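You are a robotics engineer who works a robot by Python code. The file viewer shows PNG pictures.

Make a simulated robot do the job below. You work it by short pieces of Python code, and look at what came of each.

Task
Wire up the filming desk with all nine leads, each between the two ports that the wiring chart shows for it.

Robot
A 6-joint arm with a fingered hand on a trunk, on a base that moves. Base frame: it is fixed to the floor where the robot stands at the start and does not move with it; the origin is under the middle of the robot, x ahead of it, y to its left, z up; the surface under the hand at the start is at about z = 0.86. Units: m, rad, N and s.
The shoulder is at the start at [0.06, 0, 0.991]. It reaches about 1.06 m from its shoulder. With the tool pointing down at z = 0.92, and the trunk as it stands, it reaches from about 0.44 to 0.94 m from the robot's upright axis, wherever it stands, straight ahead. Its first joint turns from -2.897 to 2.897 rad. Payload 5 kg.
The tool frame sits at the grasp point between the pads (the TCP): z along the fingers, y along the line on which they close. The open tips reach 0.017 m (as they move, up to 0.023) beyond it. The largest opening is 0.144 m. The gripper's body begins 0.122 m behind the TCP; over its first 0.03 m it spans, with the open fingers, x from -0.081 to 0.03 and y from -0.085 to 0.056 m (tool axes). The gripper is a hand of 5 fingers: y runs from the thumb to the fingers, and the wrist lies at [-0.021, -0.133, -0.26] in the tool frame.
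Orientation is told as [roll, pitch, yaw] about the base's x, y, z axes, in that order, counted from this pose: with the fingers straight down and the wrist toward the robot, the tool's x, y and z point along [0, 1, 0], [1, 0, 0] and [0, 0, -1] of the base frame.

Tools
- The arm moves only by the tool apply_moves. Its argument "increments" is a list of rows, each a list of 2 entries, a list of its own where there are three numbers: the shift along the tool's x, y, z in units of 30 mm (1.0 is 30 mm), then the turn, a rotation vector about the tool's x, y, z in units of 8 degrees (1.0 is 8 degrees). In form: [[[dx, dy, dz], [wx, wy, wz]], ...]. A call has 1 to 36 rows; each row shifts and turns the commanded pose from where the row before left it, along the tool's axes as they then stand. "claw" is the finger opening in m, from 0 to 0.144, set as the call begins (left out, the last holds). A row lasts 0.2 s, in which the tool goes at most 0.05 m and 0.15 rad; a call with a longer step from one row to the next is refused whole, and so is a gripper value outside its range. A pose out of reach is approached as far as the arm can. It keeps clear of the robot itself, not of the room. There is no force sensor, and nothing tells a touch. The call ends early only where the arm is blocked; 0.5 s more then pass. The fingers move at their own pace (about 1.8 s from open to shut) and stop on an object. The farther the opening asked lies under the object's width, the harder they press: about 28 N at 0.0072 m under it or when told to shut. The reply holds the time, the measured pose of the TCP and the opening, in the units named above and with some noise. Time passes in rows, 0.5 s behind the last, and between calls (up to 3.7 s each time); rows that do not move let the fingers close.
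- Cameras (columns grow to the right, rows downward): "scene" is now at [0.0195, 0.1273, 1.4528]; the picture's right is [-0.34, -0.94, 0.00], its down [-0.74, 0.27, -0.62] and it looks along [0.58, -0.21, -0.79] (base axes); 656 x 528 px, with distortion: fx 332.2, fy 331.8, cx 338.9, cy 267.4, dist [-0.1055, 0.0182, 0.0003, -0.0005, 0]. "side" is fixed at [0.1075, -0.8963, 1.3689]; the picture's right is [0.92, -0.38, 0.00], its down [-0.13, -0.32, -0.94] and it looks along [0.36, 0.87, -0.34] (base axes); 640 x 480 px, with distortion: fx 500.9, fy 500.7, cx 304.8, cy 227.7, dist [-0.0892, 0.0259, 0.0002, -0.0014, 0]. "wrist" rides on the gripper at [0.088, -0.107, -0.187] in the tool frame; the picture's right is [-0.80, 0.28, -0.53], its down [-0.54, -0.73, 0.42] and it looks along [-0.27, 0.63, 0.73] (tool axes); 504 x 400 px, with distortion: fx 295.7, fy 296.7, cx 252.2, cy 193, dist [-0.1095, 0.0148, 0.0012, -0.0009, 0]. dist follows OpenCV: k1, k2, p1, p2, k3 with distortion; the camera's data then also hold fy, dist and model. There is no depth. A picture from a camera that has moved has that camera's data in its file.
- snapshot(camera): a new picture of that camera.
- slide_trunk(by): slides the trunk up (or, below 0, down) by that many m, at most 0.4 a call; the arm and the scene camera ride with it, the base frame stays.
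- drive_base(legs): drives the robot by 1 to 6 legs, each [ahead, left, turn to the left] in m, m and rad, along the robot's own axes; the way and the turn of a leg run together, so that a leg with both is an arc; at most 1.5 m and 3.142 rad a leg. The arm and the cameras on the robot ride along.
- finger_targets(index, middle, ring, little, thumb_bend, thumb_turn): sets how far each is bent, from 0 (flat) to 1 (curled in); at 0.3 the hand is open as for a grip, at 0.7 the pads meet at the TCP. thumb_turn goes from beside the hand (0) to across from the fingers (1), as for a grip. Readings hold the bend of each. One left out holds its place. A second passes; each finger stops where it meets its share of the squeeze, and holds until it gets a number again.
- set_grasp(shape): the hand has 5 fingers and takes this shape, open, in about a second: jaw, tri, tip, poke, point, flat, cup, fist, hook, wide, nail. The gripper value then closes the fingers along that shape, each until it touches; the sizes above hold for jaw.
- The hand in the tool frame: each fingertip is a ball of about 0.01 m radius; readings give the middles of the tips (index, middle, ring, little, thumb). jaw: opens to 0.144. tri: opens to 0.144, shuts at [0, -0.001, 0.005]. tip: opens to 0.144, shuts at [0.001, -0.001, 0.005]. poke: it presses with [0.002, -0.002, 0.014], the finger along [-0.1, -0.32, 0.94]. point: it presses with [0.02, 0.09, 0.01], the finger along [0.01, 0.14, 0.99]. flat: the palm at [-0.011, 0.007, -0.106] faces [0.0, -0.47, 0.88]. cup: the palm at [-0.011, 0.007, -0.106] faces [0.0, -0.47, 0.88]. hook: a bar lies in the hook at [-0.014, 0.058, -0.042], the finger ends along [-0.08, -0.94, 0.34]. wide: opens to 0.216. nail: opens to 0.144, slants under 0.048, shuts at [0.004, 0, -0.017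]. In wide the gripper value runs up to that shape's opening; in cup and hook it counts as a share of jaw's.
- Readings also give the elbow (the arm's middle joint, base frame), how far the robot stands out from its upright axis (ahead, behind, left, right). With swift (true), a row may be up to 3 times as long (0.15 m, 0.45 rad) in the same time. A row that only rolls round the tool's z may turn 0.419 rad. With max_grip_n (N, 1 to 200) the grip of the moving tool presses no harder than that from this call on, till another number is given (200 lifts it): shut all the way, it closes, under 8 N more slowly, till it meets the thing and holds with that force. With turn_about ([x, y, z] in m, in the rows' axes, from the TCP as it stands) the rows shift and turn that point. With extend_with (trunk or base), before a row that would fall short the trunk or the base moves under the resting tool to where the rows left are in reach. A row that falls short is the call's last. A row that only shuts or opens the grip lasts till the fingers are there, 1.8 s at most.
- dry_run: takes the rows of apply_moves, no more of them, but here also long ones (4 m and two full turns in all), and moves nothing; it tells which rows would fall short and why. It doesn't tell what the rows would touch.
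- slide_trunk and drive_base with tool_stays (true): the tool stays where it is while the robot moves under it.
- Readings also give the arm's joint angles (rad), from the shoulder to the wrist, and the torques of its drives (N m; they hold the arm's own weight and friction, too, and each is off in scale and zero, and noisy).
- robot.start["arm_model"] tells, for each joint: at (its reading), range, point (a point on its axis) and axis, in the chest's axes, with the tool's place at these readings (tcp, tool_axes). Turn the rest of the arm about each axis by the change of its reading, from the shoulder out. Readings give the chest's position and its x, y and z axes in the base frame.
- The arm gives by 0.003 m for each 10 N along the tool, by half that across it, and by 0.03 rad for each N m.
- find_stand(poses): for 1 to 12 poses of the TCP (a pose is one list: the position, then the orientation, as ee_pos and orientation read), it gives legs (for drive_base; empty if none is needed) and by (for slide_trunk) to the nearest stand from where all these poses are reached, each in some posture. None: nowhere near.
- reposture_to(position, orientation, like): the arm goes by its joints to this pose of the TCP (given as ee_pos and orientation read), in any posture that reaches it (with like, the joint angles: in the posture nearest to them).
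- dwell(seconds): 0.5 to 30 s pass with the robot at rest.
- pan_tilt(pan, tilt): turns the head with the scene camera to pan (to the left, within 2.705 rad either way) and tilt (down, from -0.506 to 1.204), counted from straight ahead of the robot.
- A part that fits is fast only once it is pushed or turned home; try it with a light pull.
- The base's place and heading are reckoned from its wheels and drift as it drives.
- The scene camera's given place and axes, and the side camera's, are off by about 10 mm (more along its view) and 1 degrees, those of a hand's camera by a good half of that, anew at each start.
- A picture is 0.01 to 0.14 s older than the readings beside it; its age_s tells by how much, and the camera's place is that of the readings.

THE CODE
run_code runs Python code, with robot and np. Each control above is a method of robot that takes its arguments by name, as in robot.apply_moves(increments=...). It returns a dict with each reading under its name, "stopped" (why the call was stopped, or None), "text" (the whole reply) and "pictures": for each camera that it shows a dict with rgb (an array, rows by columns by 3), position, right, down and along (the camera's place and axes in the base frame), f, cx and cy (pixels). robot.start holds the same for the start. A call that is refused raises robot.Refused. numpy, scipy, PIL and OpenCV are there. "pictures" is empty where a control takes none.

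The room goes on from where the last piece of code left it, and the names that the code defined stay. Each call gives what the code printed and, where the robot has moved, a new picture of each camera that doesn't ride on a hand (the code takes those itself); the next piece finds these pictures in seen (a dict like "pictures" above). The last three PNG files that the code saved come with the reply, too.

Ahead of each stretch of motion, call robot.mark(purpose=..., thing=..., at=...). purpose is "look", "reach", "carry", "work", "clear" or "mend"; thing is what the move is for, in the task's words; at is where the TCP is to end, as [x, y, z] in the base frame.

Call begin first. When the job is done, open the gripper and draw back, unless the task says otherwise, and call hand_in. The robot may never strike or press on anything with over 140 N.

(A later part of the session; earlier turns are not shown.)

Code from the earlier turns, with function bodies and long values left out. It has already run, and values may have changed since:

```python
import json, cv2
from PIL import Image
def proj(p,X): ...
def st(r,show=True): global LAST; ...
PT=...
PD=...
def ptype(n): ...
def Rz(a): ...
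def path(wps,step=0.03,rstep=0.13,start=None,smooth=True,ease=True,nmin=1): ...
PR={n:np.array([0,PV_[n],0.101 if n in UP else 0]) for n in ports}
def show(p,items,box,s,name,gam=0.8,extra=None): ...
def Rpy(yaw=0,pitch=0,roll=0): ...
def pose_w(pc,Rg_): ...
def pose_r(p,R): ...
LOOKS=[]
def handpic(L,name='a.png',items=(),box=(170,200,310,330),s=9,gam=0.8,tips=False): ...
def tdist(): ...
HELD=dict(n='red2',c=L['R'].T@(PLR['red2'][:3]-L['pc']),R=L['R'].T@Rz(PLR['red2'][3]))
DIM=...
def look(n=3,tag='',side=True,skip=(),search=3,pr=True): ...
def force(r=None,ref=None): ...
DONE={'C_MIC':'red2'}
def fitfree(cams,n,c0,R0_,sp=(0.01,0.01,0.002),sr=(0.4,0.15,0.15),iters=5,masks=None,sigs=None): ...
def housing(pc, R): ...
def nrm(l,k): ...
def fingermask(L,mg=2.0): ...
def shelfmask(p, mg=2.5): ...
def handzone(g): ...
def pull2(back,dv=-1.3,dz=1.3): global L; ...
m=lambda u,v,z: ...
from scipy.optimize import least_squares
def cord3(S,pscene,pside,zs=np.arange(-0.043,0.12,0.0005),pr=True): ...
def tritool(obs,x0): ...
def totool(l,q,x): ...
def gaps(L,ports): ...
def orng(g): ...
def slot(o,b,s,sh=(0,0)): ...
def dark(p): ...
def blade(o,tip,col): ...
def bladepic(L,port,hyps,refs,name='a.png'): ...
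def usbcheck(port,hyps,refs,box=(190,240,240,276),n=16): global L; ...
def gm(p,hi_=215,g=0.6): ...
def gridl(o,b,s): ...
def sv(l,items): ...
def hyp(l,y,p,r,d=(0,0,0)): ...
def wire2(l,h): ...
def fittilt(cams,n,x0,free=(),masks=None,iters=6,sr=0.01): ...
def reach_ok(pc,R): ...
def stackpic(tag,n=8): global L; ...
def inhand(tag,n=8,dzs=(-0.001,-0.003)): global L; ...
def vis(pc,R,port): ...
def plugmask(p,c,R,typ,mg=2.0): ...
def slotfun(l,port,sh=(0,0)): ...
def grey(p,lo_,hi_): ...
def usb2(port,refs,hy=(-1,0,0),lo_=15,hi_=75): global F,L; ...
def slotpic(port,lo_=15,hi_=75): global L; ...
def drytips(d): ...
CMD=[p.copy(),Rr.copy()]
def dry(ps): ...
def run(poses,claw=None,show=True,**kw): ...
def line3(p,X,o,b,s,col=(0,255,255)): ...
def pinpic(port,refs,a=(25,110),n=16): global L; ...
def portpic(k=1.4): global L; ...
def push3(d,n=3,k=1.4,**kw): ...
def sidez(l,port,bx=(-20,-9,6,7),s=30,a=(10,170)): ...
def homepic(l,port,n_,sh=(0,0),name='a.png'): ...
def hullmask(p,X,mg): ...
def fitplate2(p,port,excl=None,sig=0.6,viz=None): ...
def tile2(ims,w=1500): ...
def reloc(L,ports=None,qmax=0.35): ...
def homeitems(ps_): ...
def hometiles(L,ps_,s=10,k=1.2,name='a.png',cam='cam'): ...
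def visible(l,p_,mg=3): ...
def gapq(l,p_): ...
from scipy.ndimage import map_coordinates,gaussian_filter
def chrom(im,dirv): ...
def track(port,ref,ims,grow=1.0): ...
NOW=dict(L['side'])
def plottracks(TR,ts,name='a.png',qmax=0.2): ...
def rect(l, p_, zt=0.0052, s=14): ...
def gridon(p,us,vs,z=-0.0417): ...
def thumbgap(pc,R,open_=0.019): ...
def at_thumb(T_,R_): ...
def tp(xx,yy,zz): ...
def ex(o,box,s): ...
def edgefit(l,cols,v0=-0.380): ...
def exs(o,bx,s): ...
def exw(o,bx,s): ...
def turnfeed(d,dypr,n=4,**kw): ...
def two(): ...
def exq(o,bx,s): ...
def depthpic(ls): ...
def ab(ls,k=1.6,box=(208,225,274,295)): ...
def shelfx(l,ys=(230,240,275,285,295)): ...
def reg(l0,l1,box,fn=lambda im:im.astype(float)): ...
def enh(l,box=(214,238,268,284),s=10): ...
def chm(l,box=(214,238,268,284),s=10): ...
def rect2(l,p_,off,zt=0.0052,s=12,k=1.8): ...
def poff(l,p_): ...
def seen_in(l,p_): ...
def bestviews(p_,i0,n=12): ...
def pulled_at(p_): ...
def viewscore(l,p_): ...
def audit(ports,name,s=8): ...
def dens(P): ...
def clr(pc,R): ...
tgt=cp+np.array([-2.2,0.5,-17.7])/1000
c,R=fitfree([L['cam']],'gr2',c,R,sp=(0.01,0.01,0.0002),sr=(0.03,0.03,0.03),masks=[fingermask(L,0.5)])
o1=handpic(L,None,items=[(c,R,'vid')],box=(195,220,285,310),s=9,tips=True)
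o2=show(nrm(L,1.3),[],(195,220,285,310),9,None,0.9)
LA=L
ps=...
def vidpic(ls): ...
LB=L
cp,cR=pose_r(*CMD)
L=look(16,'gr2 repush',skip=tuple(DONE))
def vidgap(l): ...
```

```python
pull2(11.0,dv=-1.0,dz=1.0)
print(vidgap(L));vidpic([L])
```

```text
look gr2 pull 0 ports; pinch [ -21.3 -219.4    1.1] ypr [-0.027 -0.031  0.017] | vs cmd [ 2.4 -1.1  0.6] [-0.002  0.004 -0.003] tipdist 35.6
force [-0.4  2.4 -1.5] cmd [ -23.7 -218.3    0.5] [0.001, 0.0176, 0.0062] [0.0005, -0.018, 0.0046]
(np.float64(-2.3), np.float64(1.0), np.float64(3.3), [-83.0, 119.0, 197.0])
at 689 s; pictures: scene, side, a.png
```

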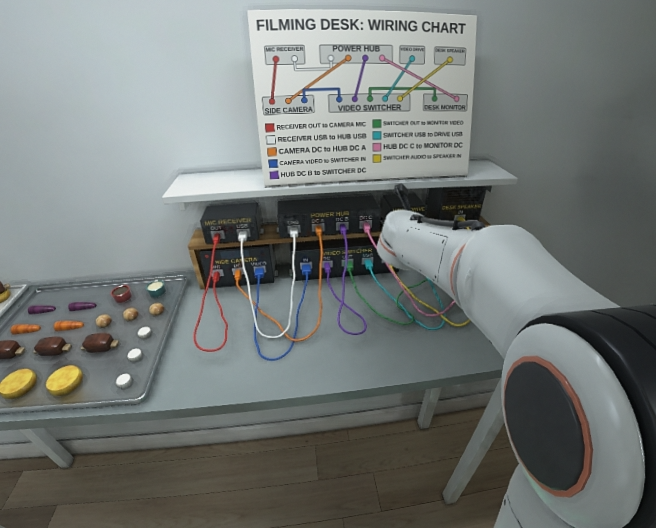

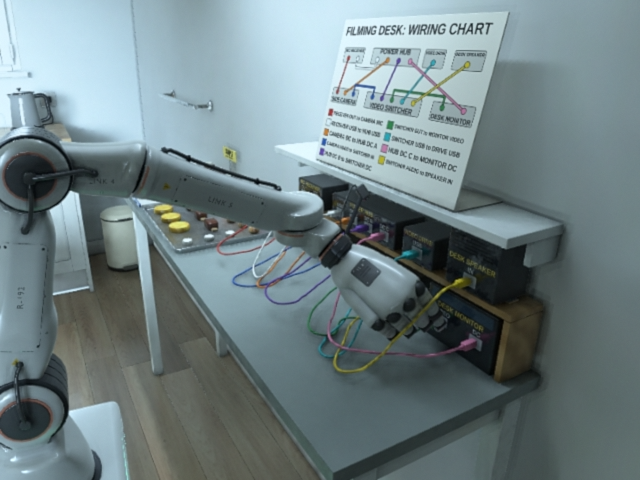

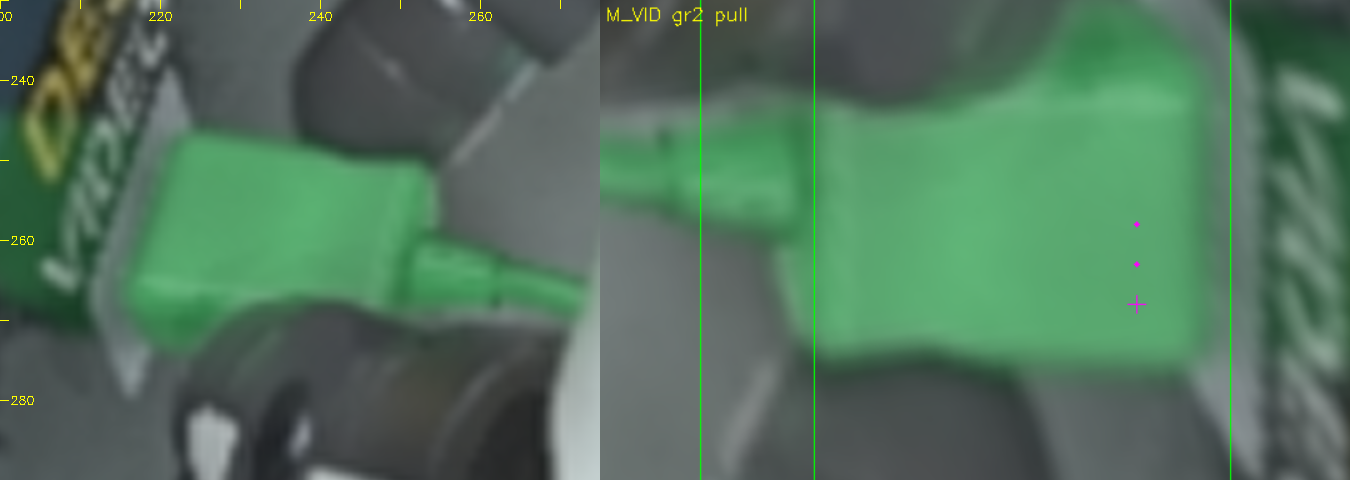

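```python
cp,cR=pose_r(*CMD)
run([pose_w(cp+np.array([-2.0,-0.4,0.2])/1000,cR)],show=False)
L=look(16,'gr2 pull',skip=tuple(DONE));print(force(),vidgap(L))
```

```text
look gr2 pull 0 ports; pinch [ -21.8 -220.4    0.2] ypr [-0.026 -0.033  0.017] | vs cmd [ 3.9 -1.7 -0.5] [-0.001  0.002 -0.003] tipdist 35.6
[-3.7  2.1 -0.2] (np.float64(-3.0), np.float64(0.6), np.float64(3.6), [-84.0, 118.0, 196.0])
at 689 s; pictures: scene, side
```

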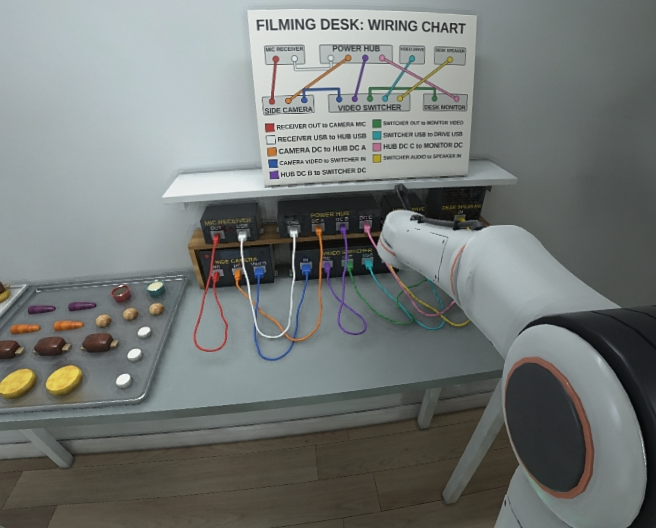

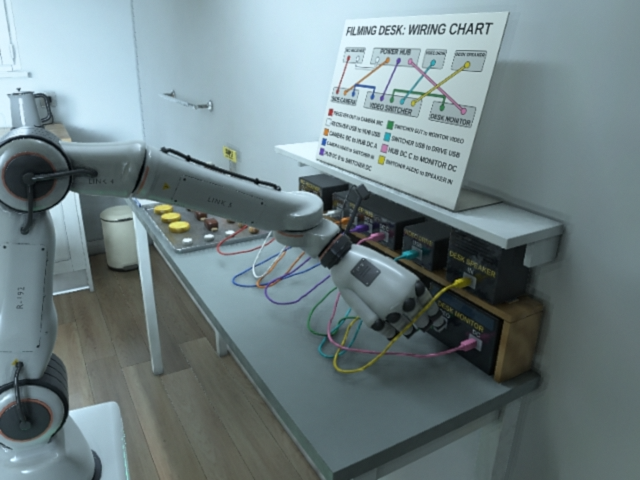

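```python
cp,cR=pose_r(*CMD)
run([pose_w(cp+np.array([2.6,0.3,-0.2])/1000,cR),pose_w(cp+np.array([5.2,0.5,-0.3])/1000,cR)],show=False)
L=look(24,'gr2 neutral',skip=tuple(DONE));print(force(),vidgap(L))
def gapm(l,p_,half=7):
    zt=DIM[ptype(DONE[p_])][2]/2
    p=l['cam'];us=np.arange(-14,10,0.05);vs=np.arange(-half,half,0.5);Ug,Vg=np.meshgrid(us,vs);X=PR[p_]+np.c_[Ug.ravel()/1000,Vg.ravel()/1000,np.full(Ug.size,zt)]
    q=proj(p,X).reshape(Ug.shape+(2,)).astype(np.float32);o=cv2.remap(p['rgb'].astype(np.float32),q[...,0],q[...,1],cv2.INTER_CUBIC).mean(0)
    ch=o-o.mean(1,keepdims=True);cv=ch[:40].mean(0);g=ch@cv/np.linalg.norm(cv);g=gaussian_filter(g,4);i=np.argmin(np.gradient(g));r_=gaussian_filter(o.min(1),4);d=np.gradient(r_);j=i+20+np.argmin(d[i+20:i+150])
    c=p['position']-PR[p_];geo=(PD[PT[p_]][1]-zt)*1000*(-c[0])/(c[2]-PD[PT[p_]][1])
    return round(float(us[j]-us[i]-geo),2),(c*1000).round().tolist()
for i in(131,132,133): print(LOOKS[i]['tag'],gapm(LOOKS[i],'M_VID'))
for l in LOOKS[-6:]: print(l['tag'],gapm(l,'M_VID'))
for i in(343,344,345,346): print(LOOKS[i]['tag'],gapm(LOOKS[i],'W_IN'))
for i,l in enumerate(LOOKS):
    if l['tag'] in('gr1 pull','gr1 push','bl1 pull','bl1 push','te1 nail shut'): print(i,l['tag'],gapm(l,'C_VID' if l['tag'][:2]=='bl' else 'W_OUT'))
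```

```text
look gr2 neutral 0 ports; pinch [ -20.2 -219.4   -0.4] ypr [-0.028 -0.03   0.02 ] | vs cmd [ 0.3 -1.2 -0.8] [-0.003  0.005  0.001] tipdist 35.1
[ 3.3  1.  -0.5] (np.float64(-2.35), np.float64(1.3), np.float64(3.65), [-82.0, 119.0, 196.0])
gr2 push (0.96, [-77.0, 109.0, 203.0])
gr2 push (0.78, [-76.0, 110.0, 203.0])
gr2 pull (0.88, [-80.0, 110.0, 202.0])
at M_VID (4.18, [-79.0, 125.0, 196.0])
gr2 repush (1.14, [-81.0, 120.0, 197.0])
gr2 repush (0.8, [-81.0, 119.0, 198.0])
gr2 pull (0.98, [-83.0, 119.0, 197.0])
gr2 pull (1.04, [-84.0, 118.0, 196.0])
gr2 neutral (1.26, [-82.0, 119.0, 196.0])
at W_IN (2.56, [-76.0, 126.0, 193.0])
bl2 push (1.51, [-76.0, 123.0, 196.0])
bl2 push (1.47, [-76.0, 123.0, 196.0])
bl2 pull (1.51, [-79.0, 122.0, 195.0])
55 bl1 push (2.55, [-80.0, 105.0, 209.0])
56 bl1 push (2.06, [-78.0, 105.0, 210.0])
57 bl1 push (5.22, [-76.0, 106.0, 210.0])
58 bl1 push (0.92, [-70.0, 106.0, 211.0])
59 bl1 push (0.92, [-70.0, 106.0, 211.0])
60 bl1 pull (0.99, [-73.0, 106.0, 211.0])
98 gr1 push (3.41, [-74.0, 105.0, 211.0])
99 gr1 push (0.45, [-72.0, 105.0, 213.0])
100 gr1 push (0.46, [-70.0, 105.0, 211.0])
102 gr1 push (5.69, [-70.0, 107.0, 213.0])
103 gr1 push (0.8, [-64.0, 107.0, 213.0])
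104 gr1 pull (0.83, [-66.0, 106.0, 213.0])
152 te1 nail shut (1.11, [-109.0, -11.0, 151.0])
156 te1 nail shut (1.27, [-128.0, -18.0, 152.0])
167 te1 nail shut (1.08, [-68.0, 9.0, 151.0])
at 690 s; pictures: scene, side
```

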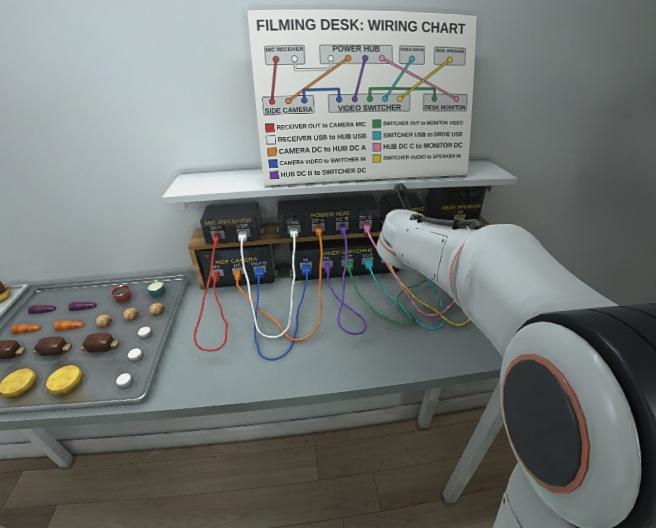

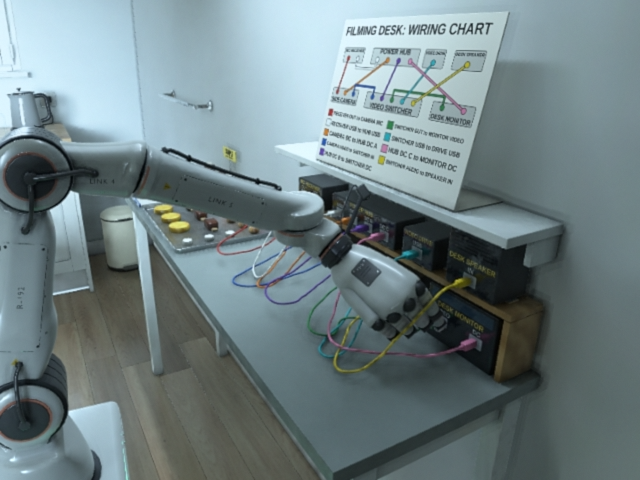

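```python
def regm(l0,l1,mask,fn,x0=(0,0)):
    a=fn(l0['cam']['rgb'].astype(float));b=fn(l1['cam']['rgb'].astype(float));yy,xx=np.nonzero(mask)
    def rs(x):
        v=map_coordinates(b,[yy+x[1],xx+x[0]],order=3);M=np.c_[v,np.ones(len(v))];return M@np.linalg.lstsq(M,a[yy,xx],rcond=None)[0]-a[yy,xx]
    best=min(([x0[0]+i,x0[1]+j] for i in range(-3,4) for j in range(-2,3)),key=lambda x:(rs(x)**2).sum())
    s=least_squares(rs,np.array(best)+0.01,max_nfev=20);return s.x,s.fun.std()/a[yy,xx].std()
ref=LOOKS[-4];print(ref['tag'])
def polymask(P): M=np.zeros((400,504),np.uint8);cv2.fillPoly(M,[np.array(P,np.int32)],1);return M>0
mface=polymask([(216,226),(226,226),(226,244),(220,252),(215,268),(206,270),(208,250)])
mplug=polymask([(221,245),(232,245),(230,262),(224,274),(217,273),(217,262)])
gfn=lambda im:gaussian_filter((im[...,1]-im[...,0]),0.5);lfn=lambda im:gaussian_filter(im[...,0],0.5)
Ju=proj(ref['cam'],PR['M_VID']+[0.001,0,0])[0]-proj(ref['cam'],PR['M_VID'])[0];Jv=proj(ref['cam'],PR['M_VID']+[0,0.001,0])[0]-proj(ref['cam'],PR['M_VID'])[0]
for l in LOOKS[-5:]:
    f_,e1=regm(ref,l,mface,lfn);g_,e2=regm(ref,l,mplug,gfn);d=np.linalg.solve(np.c_[Ju,Jv],g_-f_)
    print(l['tag'],f_.round(2),g_.round(2),'plug moved u,v',d.round(2),round(e1,2),round(e2,2))
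Image.fromarray(np.hstack([show(nrm(l,1.3),[],(204,226,236,282),12,None,0.9) for l in LOOKS[-4:]])).save('a.png')
```

```text
gr2 repush
gr2 repush [-1.86 -0.66] [-1.4  -0.47] plug moved u,v [-0.43  0.12] 0.28 0.05
gr2 repush [-0.  0.] [-0. -0.] plug moved u,v [ 0. -0.] 0.0 0.0
gr2 pull [-2.89 -1.06] [-2.72 -0.85] plug moved u,v [-0.19  0.18] 0.34 0.07
gr2 pull [-3.31 -1.37] [-3.11 -0.93] plug moved u,v [-0.29  0.38] 0.36 0.07
gr2 neutral [-2.63 -1.07] [-2.22 -0.79] plug moved u,v [-0.42  0.21] 0.36 0.06
at 690 s; pictures: a.png
```

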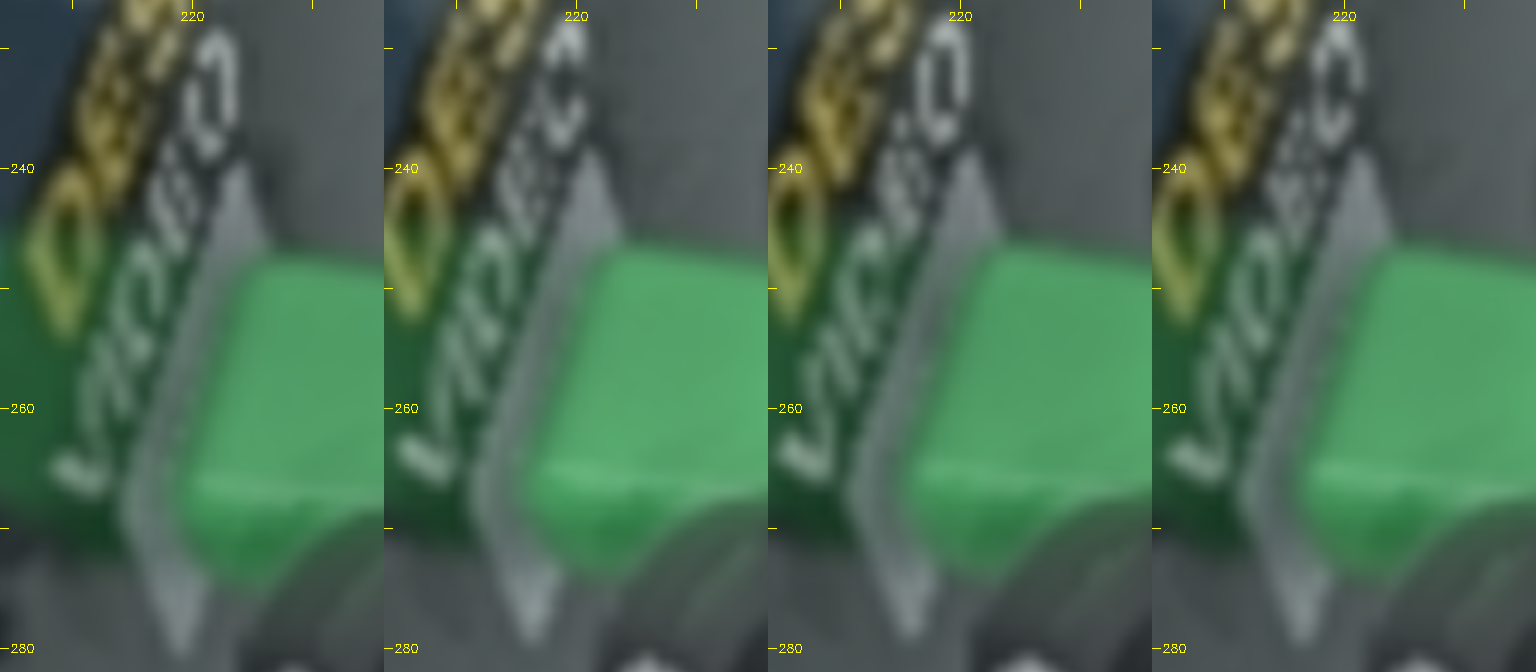

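```python
for i,l in enumerate(LOOKS):
    if l['tag'].startswith('bl2') and ('push' in l['tag'] or 'pull' in l['tag']):
        print(i,l['tag'],round(l['r']['t']),gapm(l,'W_IN'),(l['cmd'][0]*1000).round(1))
print(force(LOOKS[344]['r'],LOOKS[343]['r']),force(LOOKS[345]['r'],LOOKS[343]['r']),force(LOOKS[346]['r'],LOOKS[343]['r']))
for p_ in('W_IN','C_VID','W_OUT'):
    ls=[(i,l) for i,l in enumerate(LOOKS) if i>=(346 if p_=='W_IN' else 300) and seen_in(l,p_) and np.linalg.norm(l['cam']['position']-PR[p_])<0.33]
    print(p_,[(i,)+gapm(l,p_) for i,l in ls][::2])
print(PD,PT)
i1=[i for i,l in enumerate(LOOKS[:100]) if l['tag']=='bl2 pull'][-1]
Image.fromarray(np.vstack([np.hstack([rect2(LOOKS[i],p_,poff(LOOKS[i],p_),k=1.2) for i,p_ in r_]) for r_ in[[(i1,'W_IN'),(346,'W_IN')],[(60,'C_VID'),(104,'W_OUT')]]])).save('a.png')
```

```text
68 bl2 push 110 (2.54, [-81.0, 104.0, 211.0]) [-21.8  99.3   5.7]
69 bl2 push 110 (0.24, [-79.0, 104.0, 211.0]) [-16.3  99.3   4.4]
71 bl2 push 112 (2.26, [-77.0, 96.0, 216.0]) [-14.8 100.1   4.1]
78 bl2 push 121 (5.57, [-71.0, 115.0, 201.0]) [-17.   99.    0.2]
79 bl2 push 122 (1.0, [-64.0, 115.0, 202.0]) [-9.2 99.  -0.1]
80 bl2 push 122 (0.86, [-63.0, 117.0, 201.0]) [-6.7 99.  -0.4]
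81 bl2 pull 123 (0.92, [-66.0, 116.0, 201.0]) [-17.5  99.2   0.7]
344 bl2 push 524 (1.51, [-76.0, 123.0, 196.0]) [-11.9 101.9  -0.9]
345 bl2 push 524 (1.47, [-76.0, 123.0, 196.0]) [-10.3 101.9  -0.7]
346 bl2 pull 525 (1.51, [-79.0, 122.0, 195.0]) [-20.3 100.5   0.1]
[13.8  2.7 -2.9] [15.   2.7 -3.8] [-2.9 -0.9 -1.3]
W_IN [(349, 1.79, [-68.0, 232.0, 193.0]), (351, 1.66, [-69.0, 217.0, 174.0]), (353, 1.69, [-68.0, 190.0, 174.0]), (355, 1.61, [-54.0, 207.0, 156.0]), (357, 1.78, [-65.0, 275.0, 166.0]), (359, 1.82, [-67.0, 277.0, 164.0])]
C_VID [(317, 1.36, [-118.0, 52.0, 191.0]), (319, 1.4, [-118.0, 53.0, 170.0]), (347, 5.17, [-74.0, 124.0, 236.0]), (349, 1.04, [-68.0, 122.0, 193.0]), (351, 1.26, [-69.0, 107.0, 174.0]), (353, 1.14, [-68.0, 80.0, 174.0]), (355, 1.06, [-54.0, 97.0, 156.0]), (357, 1.13, [-65.0, 165.0, 166.0]), (359, 1.17, [-67.0, 167.0, 164.0]), (361, 0.97, [-110.0, 128.0, 227.0]), (363, 0.98, [-162.0, 169.0, 186.0]), (365, 0.96, [-166.0, 161.0, 166.0]), (390, 1.05, [-161.0, 145.0, 173.0]), (392, 1.17, [-153.0, 133.0, 178.0]), (394, 1.2, [-204.0, 131.0, 190.0]), (431, 1.28, [-88.0, 263.0, 171.0]), (435, 1.31, [-186.0, 172.0, 191.0]), (437, 1.22, [-187.0, 173.0, 168.0]), (439, 1.21, [-188.0, 172.0, 165.0])]
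W_OUT [(320, 1.36, [-109.0, 222.0, 207.0]), (322, 1.42, [-108.0, 223.0, 198.0]), (324, 1.4, [-130.0, 221.0, 190.0]), (344, 1.26, [-76.0, 223.0, 196.0]), (346, 1.26, [-79.0, 222.0, 195.0])]
{'aud': [0.0142, 0.0103, 0.0025, 0.0025], 'dc': [0.0142, 0.0103, 0.0034, 0.0034], 'usb': [0.0142, 0.0103, 0.0069, 0.0029], 'vid': [0.0142, 0.0103, 0.0079, 0.0027]} {'R_OUT': 'aud', 'C_MIC': 'aud', 'W_AUD': 'aud', 'S_IN': 'aud', 'R_USB': 'usb', 'H_USB': 'usb', 'D_USB': 'usb', 'W_USB': 'usb', 'C_VID': 'vid', 'W_IN': 'vid', 'W_OUT': 'vid', 'M_VID': 'vid', 'H_A': 'dc', 'H_B': 'dc', 'H_C': 'dc', 'C_DC': 'dc', 'W_DC': 'dc', 'M_DC': 'dc'}
at 690 s; pictures: a.png
```

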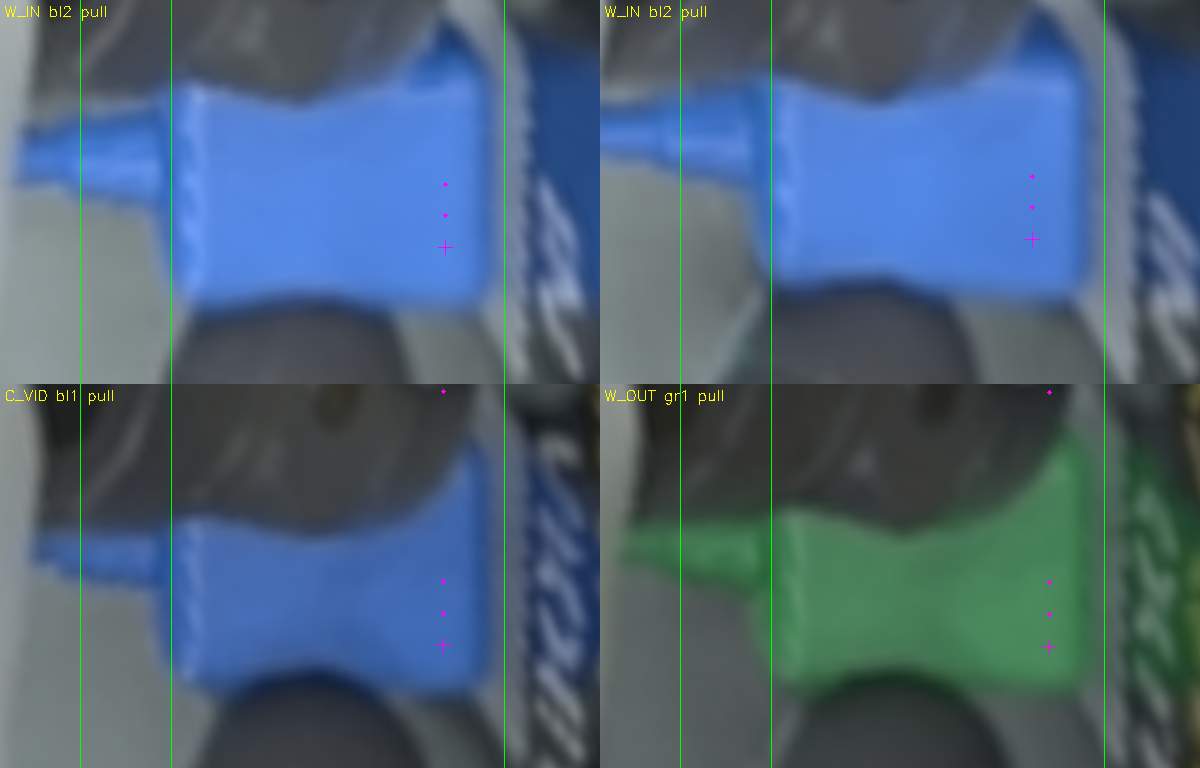

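```python
import time
t0=time.time()
def first_pull(p_):
    n_=DONE[p_];c=[i for i,l in enumerate(LOOKS) if l['tag'].startswith(n_+' pull')];return c[0] if c else 0
print({p_:(first_pull(p_),round(LOOKS[first_pull(p_)]['r']['t'])) for p_ in DONE})
REFN=dict(L['side']);REFN['rgb']=NOW['rgb']
idx=[];lt=-1
for i,l in enumerate(LOOKS):
    if l.get('side') is not None and l['r']['t']!=lt: idx.append(i);lt=l['r']['t']
print(len(idx))
TR={}
for p_ in('W_IN','C_VID','W_OUT','M_VID'):
    ii=[i for i in idx if i>first_pull(p_)][::2];r_=track(p_,REFN,[LOOKS[i]['side']['rgb'] for i in ii]);TR[p_]=(np.array([LOOKS[i]['r']['t'] for i in ii]),r_)
    ok=r_[:,2]<0.2;print(p_,[(int(t),round(float(a),2),round(float(b),1)) for t,(a,b,e_) in zip(TR[p_][0][ok],r_[ok])],time.time()-t0)
```

```text
{'C_MIC': (0, 13), 'C_DC': (47, 80), 'C_VID': (60, 98), 'W_OUT': (104, 157), 'M_VID': (133, 194), 'W_USB': (183, 287), 'D_USB': (211, 350), 'W_AUD': (235, 381), 'M_DC': (246, 396), 'H_C': (279, 442), 'H_B': (308, 477), 'W_DC': (91, 138), 'H_A': (335, 510), 'W_IN': (81, 123), 'H_USB': (386, 571), 'R_USB': (425, 615), 'R_OUT': (449, 645), 'S_IN': (475, 678)}
393
W_IN [(126, 1.14, 0.0), (128, 0.38, -0.1), (144, 0.4, -0.0), (160, 0.43, -0.0), (186, 0.99, -0.1), (200, 0.95, -0.0), (344, 0.53, -0.1), (345, 0.73, -0.1), (347, 0.76, 0.1), (348, 0.7, 0.1), (408, 0.53, -0.0), (437, 0.38, 0.0), (439, 0.68, 0.0), (441, 0.55, -0.0), (448, 0.57, 0.1), (453, -0.63, 0.8), (456, -0.83, 0.6), (460, -1.03, 1.1), (462, -1.01, 1.0), (464, -0.88, 1.0), (470, -0.69, 1.1), (471, -0.69, 1.1), (473, -0.59, 1.0), (475, -1.13, 1.1), (480, -0.73, 1.1), (491, -0.99, 1.1), (493, -0.93, 1.0), (504, 0.6, -1.5), (506, 0.78, -1.5), (508, 0.73, -1.5), (510, 0.88, -1.5), (514, 0.49, -1.6), (515, 0.53, -1.5), (529, 0.09, -0.4), (532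, 0.04, -0.4), (535, 0.27, -0.3), (539, 0.07, -0.3), (541, 0.06, -0.3), (544, 0.14, -0.3), (548, 0.05, -0.3), (553, 0.0, -0.2), (556, 0.02, -0.2), (561, -0.11, -0.3), (564, -0.12, -0.3), (565, -0.31, -0.3), (567, -0.29, -0.3), (569, 0.11, -0.2), (571, 0.06, -0.2), (576, -0.2, -0.2), (578, -0.22, -0.2), (580, -0.19, -0.1), (585, -0.2, -0.1), (587, -0.19, -0.1), (592, -0.06, -0.1), (595, -0.08, -0.1), (597, 0.0, -0.1), (604, 0.09, -0.1), (609, 0.67, -0.1), (611, 0.64, -0.1), (613, 0.41, -0.1), (615, 0.57, -0.1), (620, 0.13, -0.0), (623, 0.01, -0.0), (627, 0.03, -0.1), (630, -0.07, -0.1), (633, 0.0, -0.1), (637, 0.02, 0.0), (639, 0.11, -0.0), (642, 0.25, -0.0), (643, 0.16, -0.1), (647, -0.01, 0.0), (668, 0.05, -0.0), (671, -0.13, -0.0), (673, -0.13, -0.0), (675, -0.14, -0.0), (676, -0.13, -0.0), (678, -0.13, -0.0)] 3.1746022701263428
C_VID [(548, -1.13, 0.9), (553, -1.2, 0.8), (556, 0.72, 0.6), (578, 1.1, 0.2), (580, 0.73, 0.2), (585, 0.06, 0.4), (587, 0.06, 0.4), (592, 0.1, 0.3), (595, 0.07, 0.3), (597, 0.1, 0.3), (604, -0.05, 0.1), (609, -0.44, 0.1), (611, -0.39, -0.0), (613, -0.35, 0.0), (615, -0.22, 0.1), (620, -0.42, -0.0), (623, -0.4, 0.0), (627, -0.53, -0.2), (630, -0.68, -0.3), (633, -0.55, -0.2), (637, -0.81, -0.1), (639, -0.88, -0.2), (642, -0.88, -0.1), (643, -0.91, -0.2), (647, -0.01, 0.0), (668, -0.4, -0.1), (671, -0.39, -0.1), (673, -0.39, -0.1), (675, -0.4, -0.1), (676, -0.41, -0.1), (678, -0.39, -0.1)] 6.675978183746338
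W_OUT [(159, -0.31, 0.2), (162, -0.33, 0.1), (341, -0.28, 0.5), (348, -0.57, 0.5), (349, -0.43, 0.5), (361, -0.43, 0.4), (386, -0.46, 0.3), (407, -0.56, 0.3), (409, -0.3, 0.3), (416, -0.47, 0.4), (430, 0.1, 0.0), (432, 0.01, -0.2), (436, -0.04, -0.0), (438, -0.2, 0.0), (440, 0.08, -0.1), (442, 0.14, -0.1), (448, 0.38, -0.0), (450, 0.23, 0.0), (455, 0.15, 0.0), (457, 0.09, -0.0), (461, -0.0, 0.0), (463, 0.15, 0.0), (468, -0.52, -0.2), (470, -0.31, -0.1), (472, -0.54, -0.1), (474, 0.23, -0.1), (476, 0.16, -0.1), (482, 1.93, -0.2), (485, 0.82, 0.0), (487, 1.1, -0.0), (493, 0.04, -0.0), (496, -0.04, 0.0), (499, -0.02, 0.0), (503, -1.02, -0.4), (505, -0.68, -0.3), (507, -0.42, -0.4), (509, -0.04, -0.4), (511, -0.06, -0.4), (514, -0.08, -0.4), (518, -0.07, 0.0), (523, 0.09, -0.0), (524, 0.08, -0.0), (530, -0.02, -0.0), (533, 0.01, 0.0), (537, 0.08, -0.0), (540, -0.05, -0.0), (543, -0.05, -0.0), (546, -0.08, -0.0), (549, -0.04, -0.0), (554, -0.01, -0.0), (560, 0.26, -0.2), (563, 0.15, -0.2), (564, 0.12, -0.2), (566, 0.12, -0.2), (568, -0.0, -0.2), (570, 0.17, -0.2), (575, -0.06, -0.0), (577, -0.07, -0.0), (579, 0.04, -0.0), (584, 0.06, -0.0), (586, -0.0, 0.0), (590, -0.02, -0.0), (594, 0.06, -0.0), (596, -0.0, -0.0), (600, 0.02, 0.0), (605, 0.02, -0.0), (610, -0.05, 0.0), (612, 0.06, 0.0), (614, 0.04, 0.0), (619, -0.01, -0.0), (622, 0.04, -0.0), (626, 0.06, -0.0), (629, -0.04, 0.0), (632, 0.01, -0.0), (636, 0.03, 0.0), (638, -0.0, 0.0), (641, 0.06, 0.0), (642, 0.04, 0.0), (644, 0.05, 0.0), (672, 0.32, -0.1), (674, -0.02, -0.0), (676, 0.01, -0.0), (678, 0.02, -0.0), (681, 0.33, -0.0)] 9.049259185791016
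M_VID [(196, 5.64, -1.9), (200, 5.52, -2.1), (203, 5.6, -2.2), (206, 5.54, -2.1), (210, 5.4, -2.2), (215, 6.19, -2.1), (217, 5.44, -2.0), (219, 5.63, -2.0), (224, 5.2, -1.8), (232, 5.16, -1.8), (274, 2.85, -1.8), (281, 2.35, -1.3), (286, 2.33, -1.3), (322, 0.08, -0.6), (339, 0.27, -1.6), (341, 0.45, -1.5), (343, 0.59, -1.4), (345, 0.48, -1.4), (346, 0.54, -1.3), (348, 0.83, -1.4), (349, 0.71, -1.3), (359, 1.05, -0.9), (361, 0.87, -1.0), (368, 0.96, -1.1), (370, 1.3, -1.1), (372, 0.95, -1.2), (377, 1.17, -1.1), (379, 0.84, -1.1), (380, 0.94, -1.0), (386, 0.73, -0.8), (400, 0.83, -0.9), (407, 1.63, -1.6), (409, 1.58, -1.6), (412, 1.67, -1.5), (416, -0.78, 0.6), (422, 0.28, -0.2), (425, 0.26, -0.1), (430, 0.22, -0.2), (432, 0.07, -0.1), (436, 0.01, -0.2), (438, 0.08, -0.2), (440, -0.11, -0.2), (442, 0.05, -0.2), (448, 0.02, -0.0), (450, -0.1, 0.0), (455, -0.07, -0.0), (457, -0.13, -0.0), (461, -0.06, 0.0), (463, -0.05, 0.0), (468, -0.22, -0.0), (470, -0.15, 0.0), (472, -0.18, 0.0), (474, 0.03, -0.0), (476, -0.09, -0.0), (482, -0.03, 0.0), (485, -0.11, 0.0), (487, -0.1, 0.0), (493, -0.02, 0.1), (496, -0.03, 0.0), (499, -0.06, -0.0), (503, -0.18, 0.0), (505, -0.19, 0.0), (507, -0.11, 0.0), (509, 0.03, -0.0), (511, -0.09, 0.0), (514, -0.05, 0.0), (518, -0.16, 0.0), (523, -0.05, 0.0), (524, -0.09, 0.0), (530, 0.0, 0.0), (533, -0.11, 0.1), (537, -0.02, 0.0), (540, 0.03, 0.0), (543, -0.15, 0.0), (546, -0.09, 0.0), (549, -0.11, 0.0), (554, -0.03, 0.0), (560, -0.11, 0.0), (563, -0.12, 0.0), (564, -0.15, 0.0), (566, -0.12, 0.0), (568, -0.11, 0.0), (570, -0.1, 0.0), (575, -0.06, 0.0), (577, -0.09, 0.0), (579, -0.08, 0.0), (584, -0.15, 0.0), (586, -0.16, 0.0), (590, -0.04, -0.0), (594, -0.09, 0.0), (596, -0.12, 0.0), (600, -0.2, 0.0), (605, -0.15, 0.0), (610, -0.0, 0.0), (612, -0.03,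 0.0), (614, -0.02, 0.0), (619, -0.15, 0.0), (622, -0.17, 0.0), (626, -0.08, 0.0), (629, -0.03, 0.0), (632, -0.05, 0.0), (636, -0.08, 0.0), (638, -0.12, 0.0), (641, -0.15, 0.0), (642, -0.15, 0.0), (644, -0.16, 0.0), (660, 0.59, 0.4), (662, 0.13, 0.2), (670, 0.1, 0.3), (672, 0.03, 0.2), (674, -0.04, 0.2), (676, -0.15, 0.2), (678, -0.12, 0.2), (681, -0.15, 0.2)] 11.255592346191406
at 690 s; pictures: none, as the robot has not moved
```

```python
def gapm2(l,p_):
    typ=ptype(DONE[p_]);zt=DIM[typ][2]/2;half=DIM[typ][1]*500-3.2
    p=l['cam'];c=p['position']-PR[p_];sh=0.001*0
    us=np.arange(-14,12,0.05);vs=np.arange(-half,half+0.01,0.4);Ug,Vg=np.meshgrid(us,vs)
    off=l.setdefault('poff',{}).get(p_)
    if off is None: off=l['poff'][p_]=poff(l,p_)
    X=PR[p_]+np.c_[Ug.ravel()/1000,Vg.ravel()/1000,np.full(Ug.size,zt)]
    q=(proj(p,X)+off).reshape(Ug.shape+(2,)).astype(np.float32)
    if handzone(q[:,120:].astype(float)).any() and not l['tag'].startswith(DONE[p_]): return None
    geo=(PD[PT[p_]][1]-zt)*1000*(-c[0])/(c[2]-PD[PT[p_]][1])
    if shelfmask(p)(q[:,:min(519,int((geo+14+1.5)/0.05))].astype(float)).any(): return None
    o=cv2.remap(p['rgb'].astype(np.float32),q[...,0],q[...,1],cv2.INTER_CUBIC).mean(0)
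    ch=o-o.mean(1,keepdims=True);cv=ch[100:160].mean(0)
    if np.linalg.norm(cv)<15: return None
    g=gaussian_filter(ch@cv/np.linalg.norm(cv),4);dg=np.gradient(g);i=120+np.argmin(dg[120:360]);r_=gaussian_filter(o.min(1),4);d=np.gradient(r_)
    j0=int(i+(geo+1.0)/0.05);a,b=max(i+15,j0-40),min(519,j0+70)
    if a>=b: return None
    j=a+np.argmin(d[a:b]);res=np.linalg.norm(proj(p,PR[p_]+[0.001,0,0])[0]-proj(p,PR[p_])[0])
    return us[j]-us[i]-geo,c*1000,res
GA={}
for p_ in DONE:
    if DONE[p_][:2]=='wh': continue
    rows=[]
    for i in idx+[len(LOOKS)-1]:
        l=LOOKS[i]
        if i<first_pull(p_)-1 or (p_=='C_MIC' and l['r']['t']<62): continue
        c=l['cam']['position']-PR[p_]
        if np.linalg.norm(c)>0.40 or abs(c[1])>0.33: continue
        q=proj(l['cam'],PR[p_])[0]
        if not(25<q[0]<480 and 25<q[1]<375): continue
        try: g=gapm2(l,p_)
        except Exception as ex_: g=None
        if g: rows.append((l['r']['t'],g[0],g[1][1],g[2],i))
    GA[p_]=np.array(rows)
o=[]
for p_,r in GA.items():
    W_,H_=500,190;im=np.full((H_,W_,3),255,np.uint8);Y=lambda y:int(np.clip(H_-15-y*55,0,H_-1))
    for y in(0,0.5,1,1.5,2,2.5,3): cv2.line(im,(0,Y(y)),(W_,Y(y)),(200,200,200) if y!=1 else(90,90,90),1)
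    for t in range(0,700,100): cv2.line(im,(int(t*0.71),0),(int(t*0.71),H_),(220,220,220),1)
    for t,g,v,res,i in r: cv2.circle(im,(int(t*0.71),Y(g)),3,(220,0,0) if abs(v)<140 else (0,160,0) if abs(v)<230 else(0,100,255),-1)
    cv2.putText(im,p_+' '+PT[p_],(4,16),0,0.6,(0,0,0),2);cv2.rectangle(im,(0,0),(W_-1,H_-1),(0,0,0),1);o.append(im)
Image.fromarray(tile2(o,1500)).save('a.png')
```

```text
at 690 s; pictures: a.png
```

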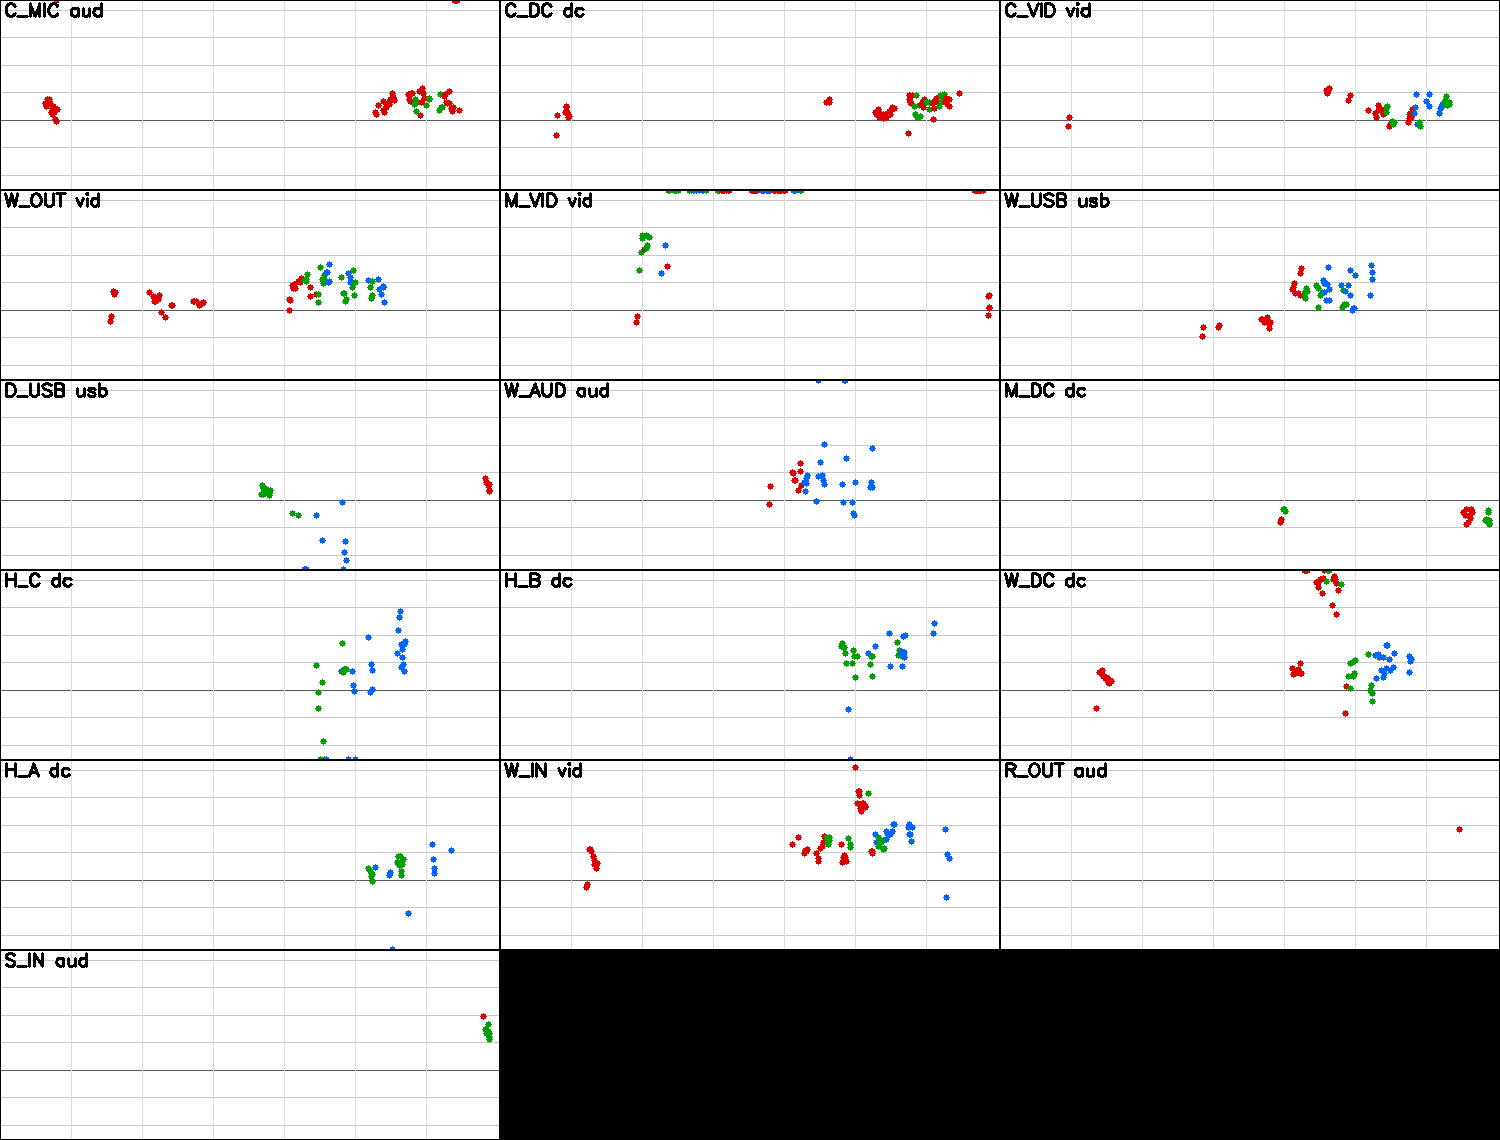

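```python
cp,cR=pose_r(*CMD);HELD.clear()
FIN=(m(-215,-215,190),Rpy(-0.08,-0.08,0.08))
robot.mark(purpose='clear',thing='let go of the green plug in MONITOR VIDEO and draw back',at=pose_w(*FIN)[0].tolist())
p0=cp+[-0.0012,0,0.0002]
run([pose_w(p0,cR)]*2,claw=0.03,show=False,max_grip_n=20)
print(tdist()*1000)
wp=[(p0+[-0.002,0.0005,0.018],Rpy(-0.07,-0.035,0.02)),(m(-31,-211,38),Rpy(-0.11,-0.045,0.03)),(m(-43,-208,70),Rpy(-0.12,-0.06,0.04)),(m(-62,-210,112),Rpy(-0.1,-0.07,0.08))]
ps=path([pose_w(*w) for w in wp],step=0.018,rstep=0.1);print(dry(ps),min(housing(*pose_r(*p)) for p in ps))
run(ps,show=False)
L=look(40,'leaving M_VID',skip=tuple(DONE))
Image.fromarray(cv2.resize(L['cam']['rgb'].astype(np.uint8),None,fx=3,fy=3,interpolation=cv2.INTER_CUBIC)).save('b.png')
T_=[]
for p_ in('M_VID','M_DC','S_IN','D_USB','W_AUD','W_USB'):
    try: T_.append(rect2(L,p_,poff(L,p_),zt=DIM[ptype(DONE[p_])][2]/2,s=10,k=1.4))
    except Exception as ex_: T_.append(np.zeros((320,500,3),np.uint8))
Image.fromarray(np.vstack([np.hstack(T_[:3]),np.hstack(T_[3:])])).save('a.png')
```

```text
53.239834710487216
every row is in reach 33.6
look leaving M_VID 0 ports; pinch [ -61.  -210.7  113.1] ypr [-0.102 -0.069  0.083] | vs cmd [ 1.  -0.7  1.1] [-0.001  0.001  0.003] tipdist 52.3
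at 693 s; pictures: scene, side, b.png, a.png
```

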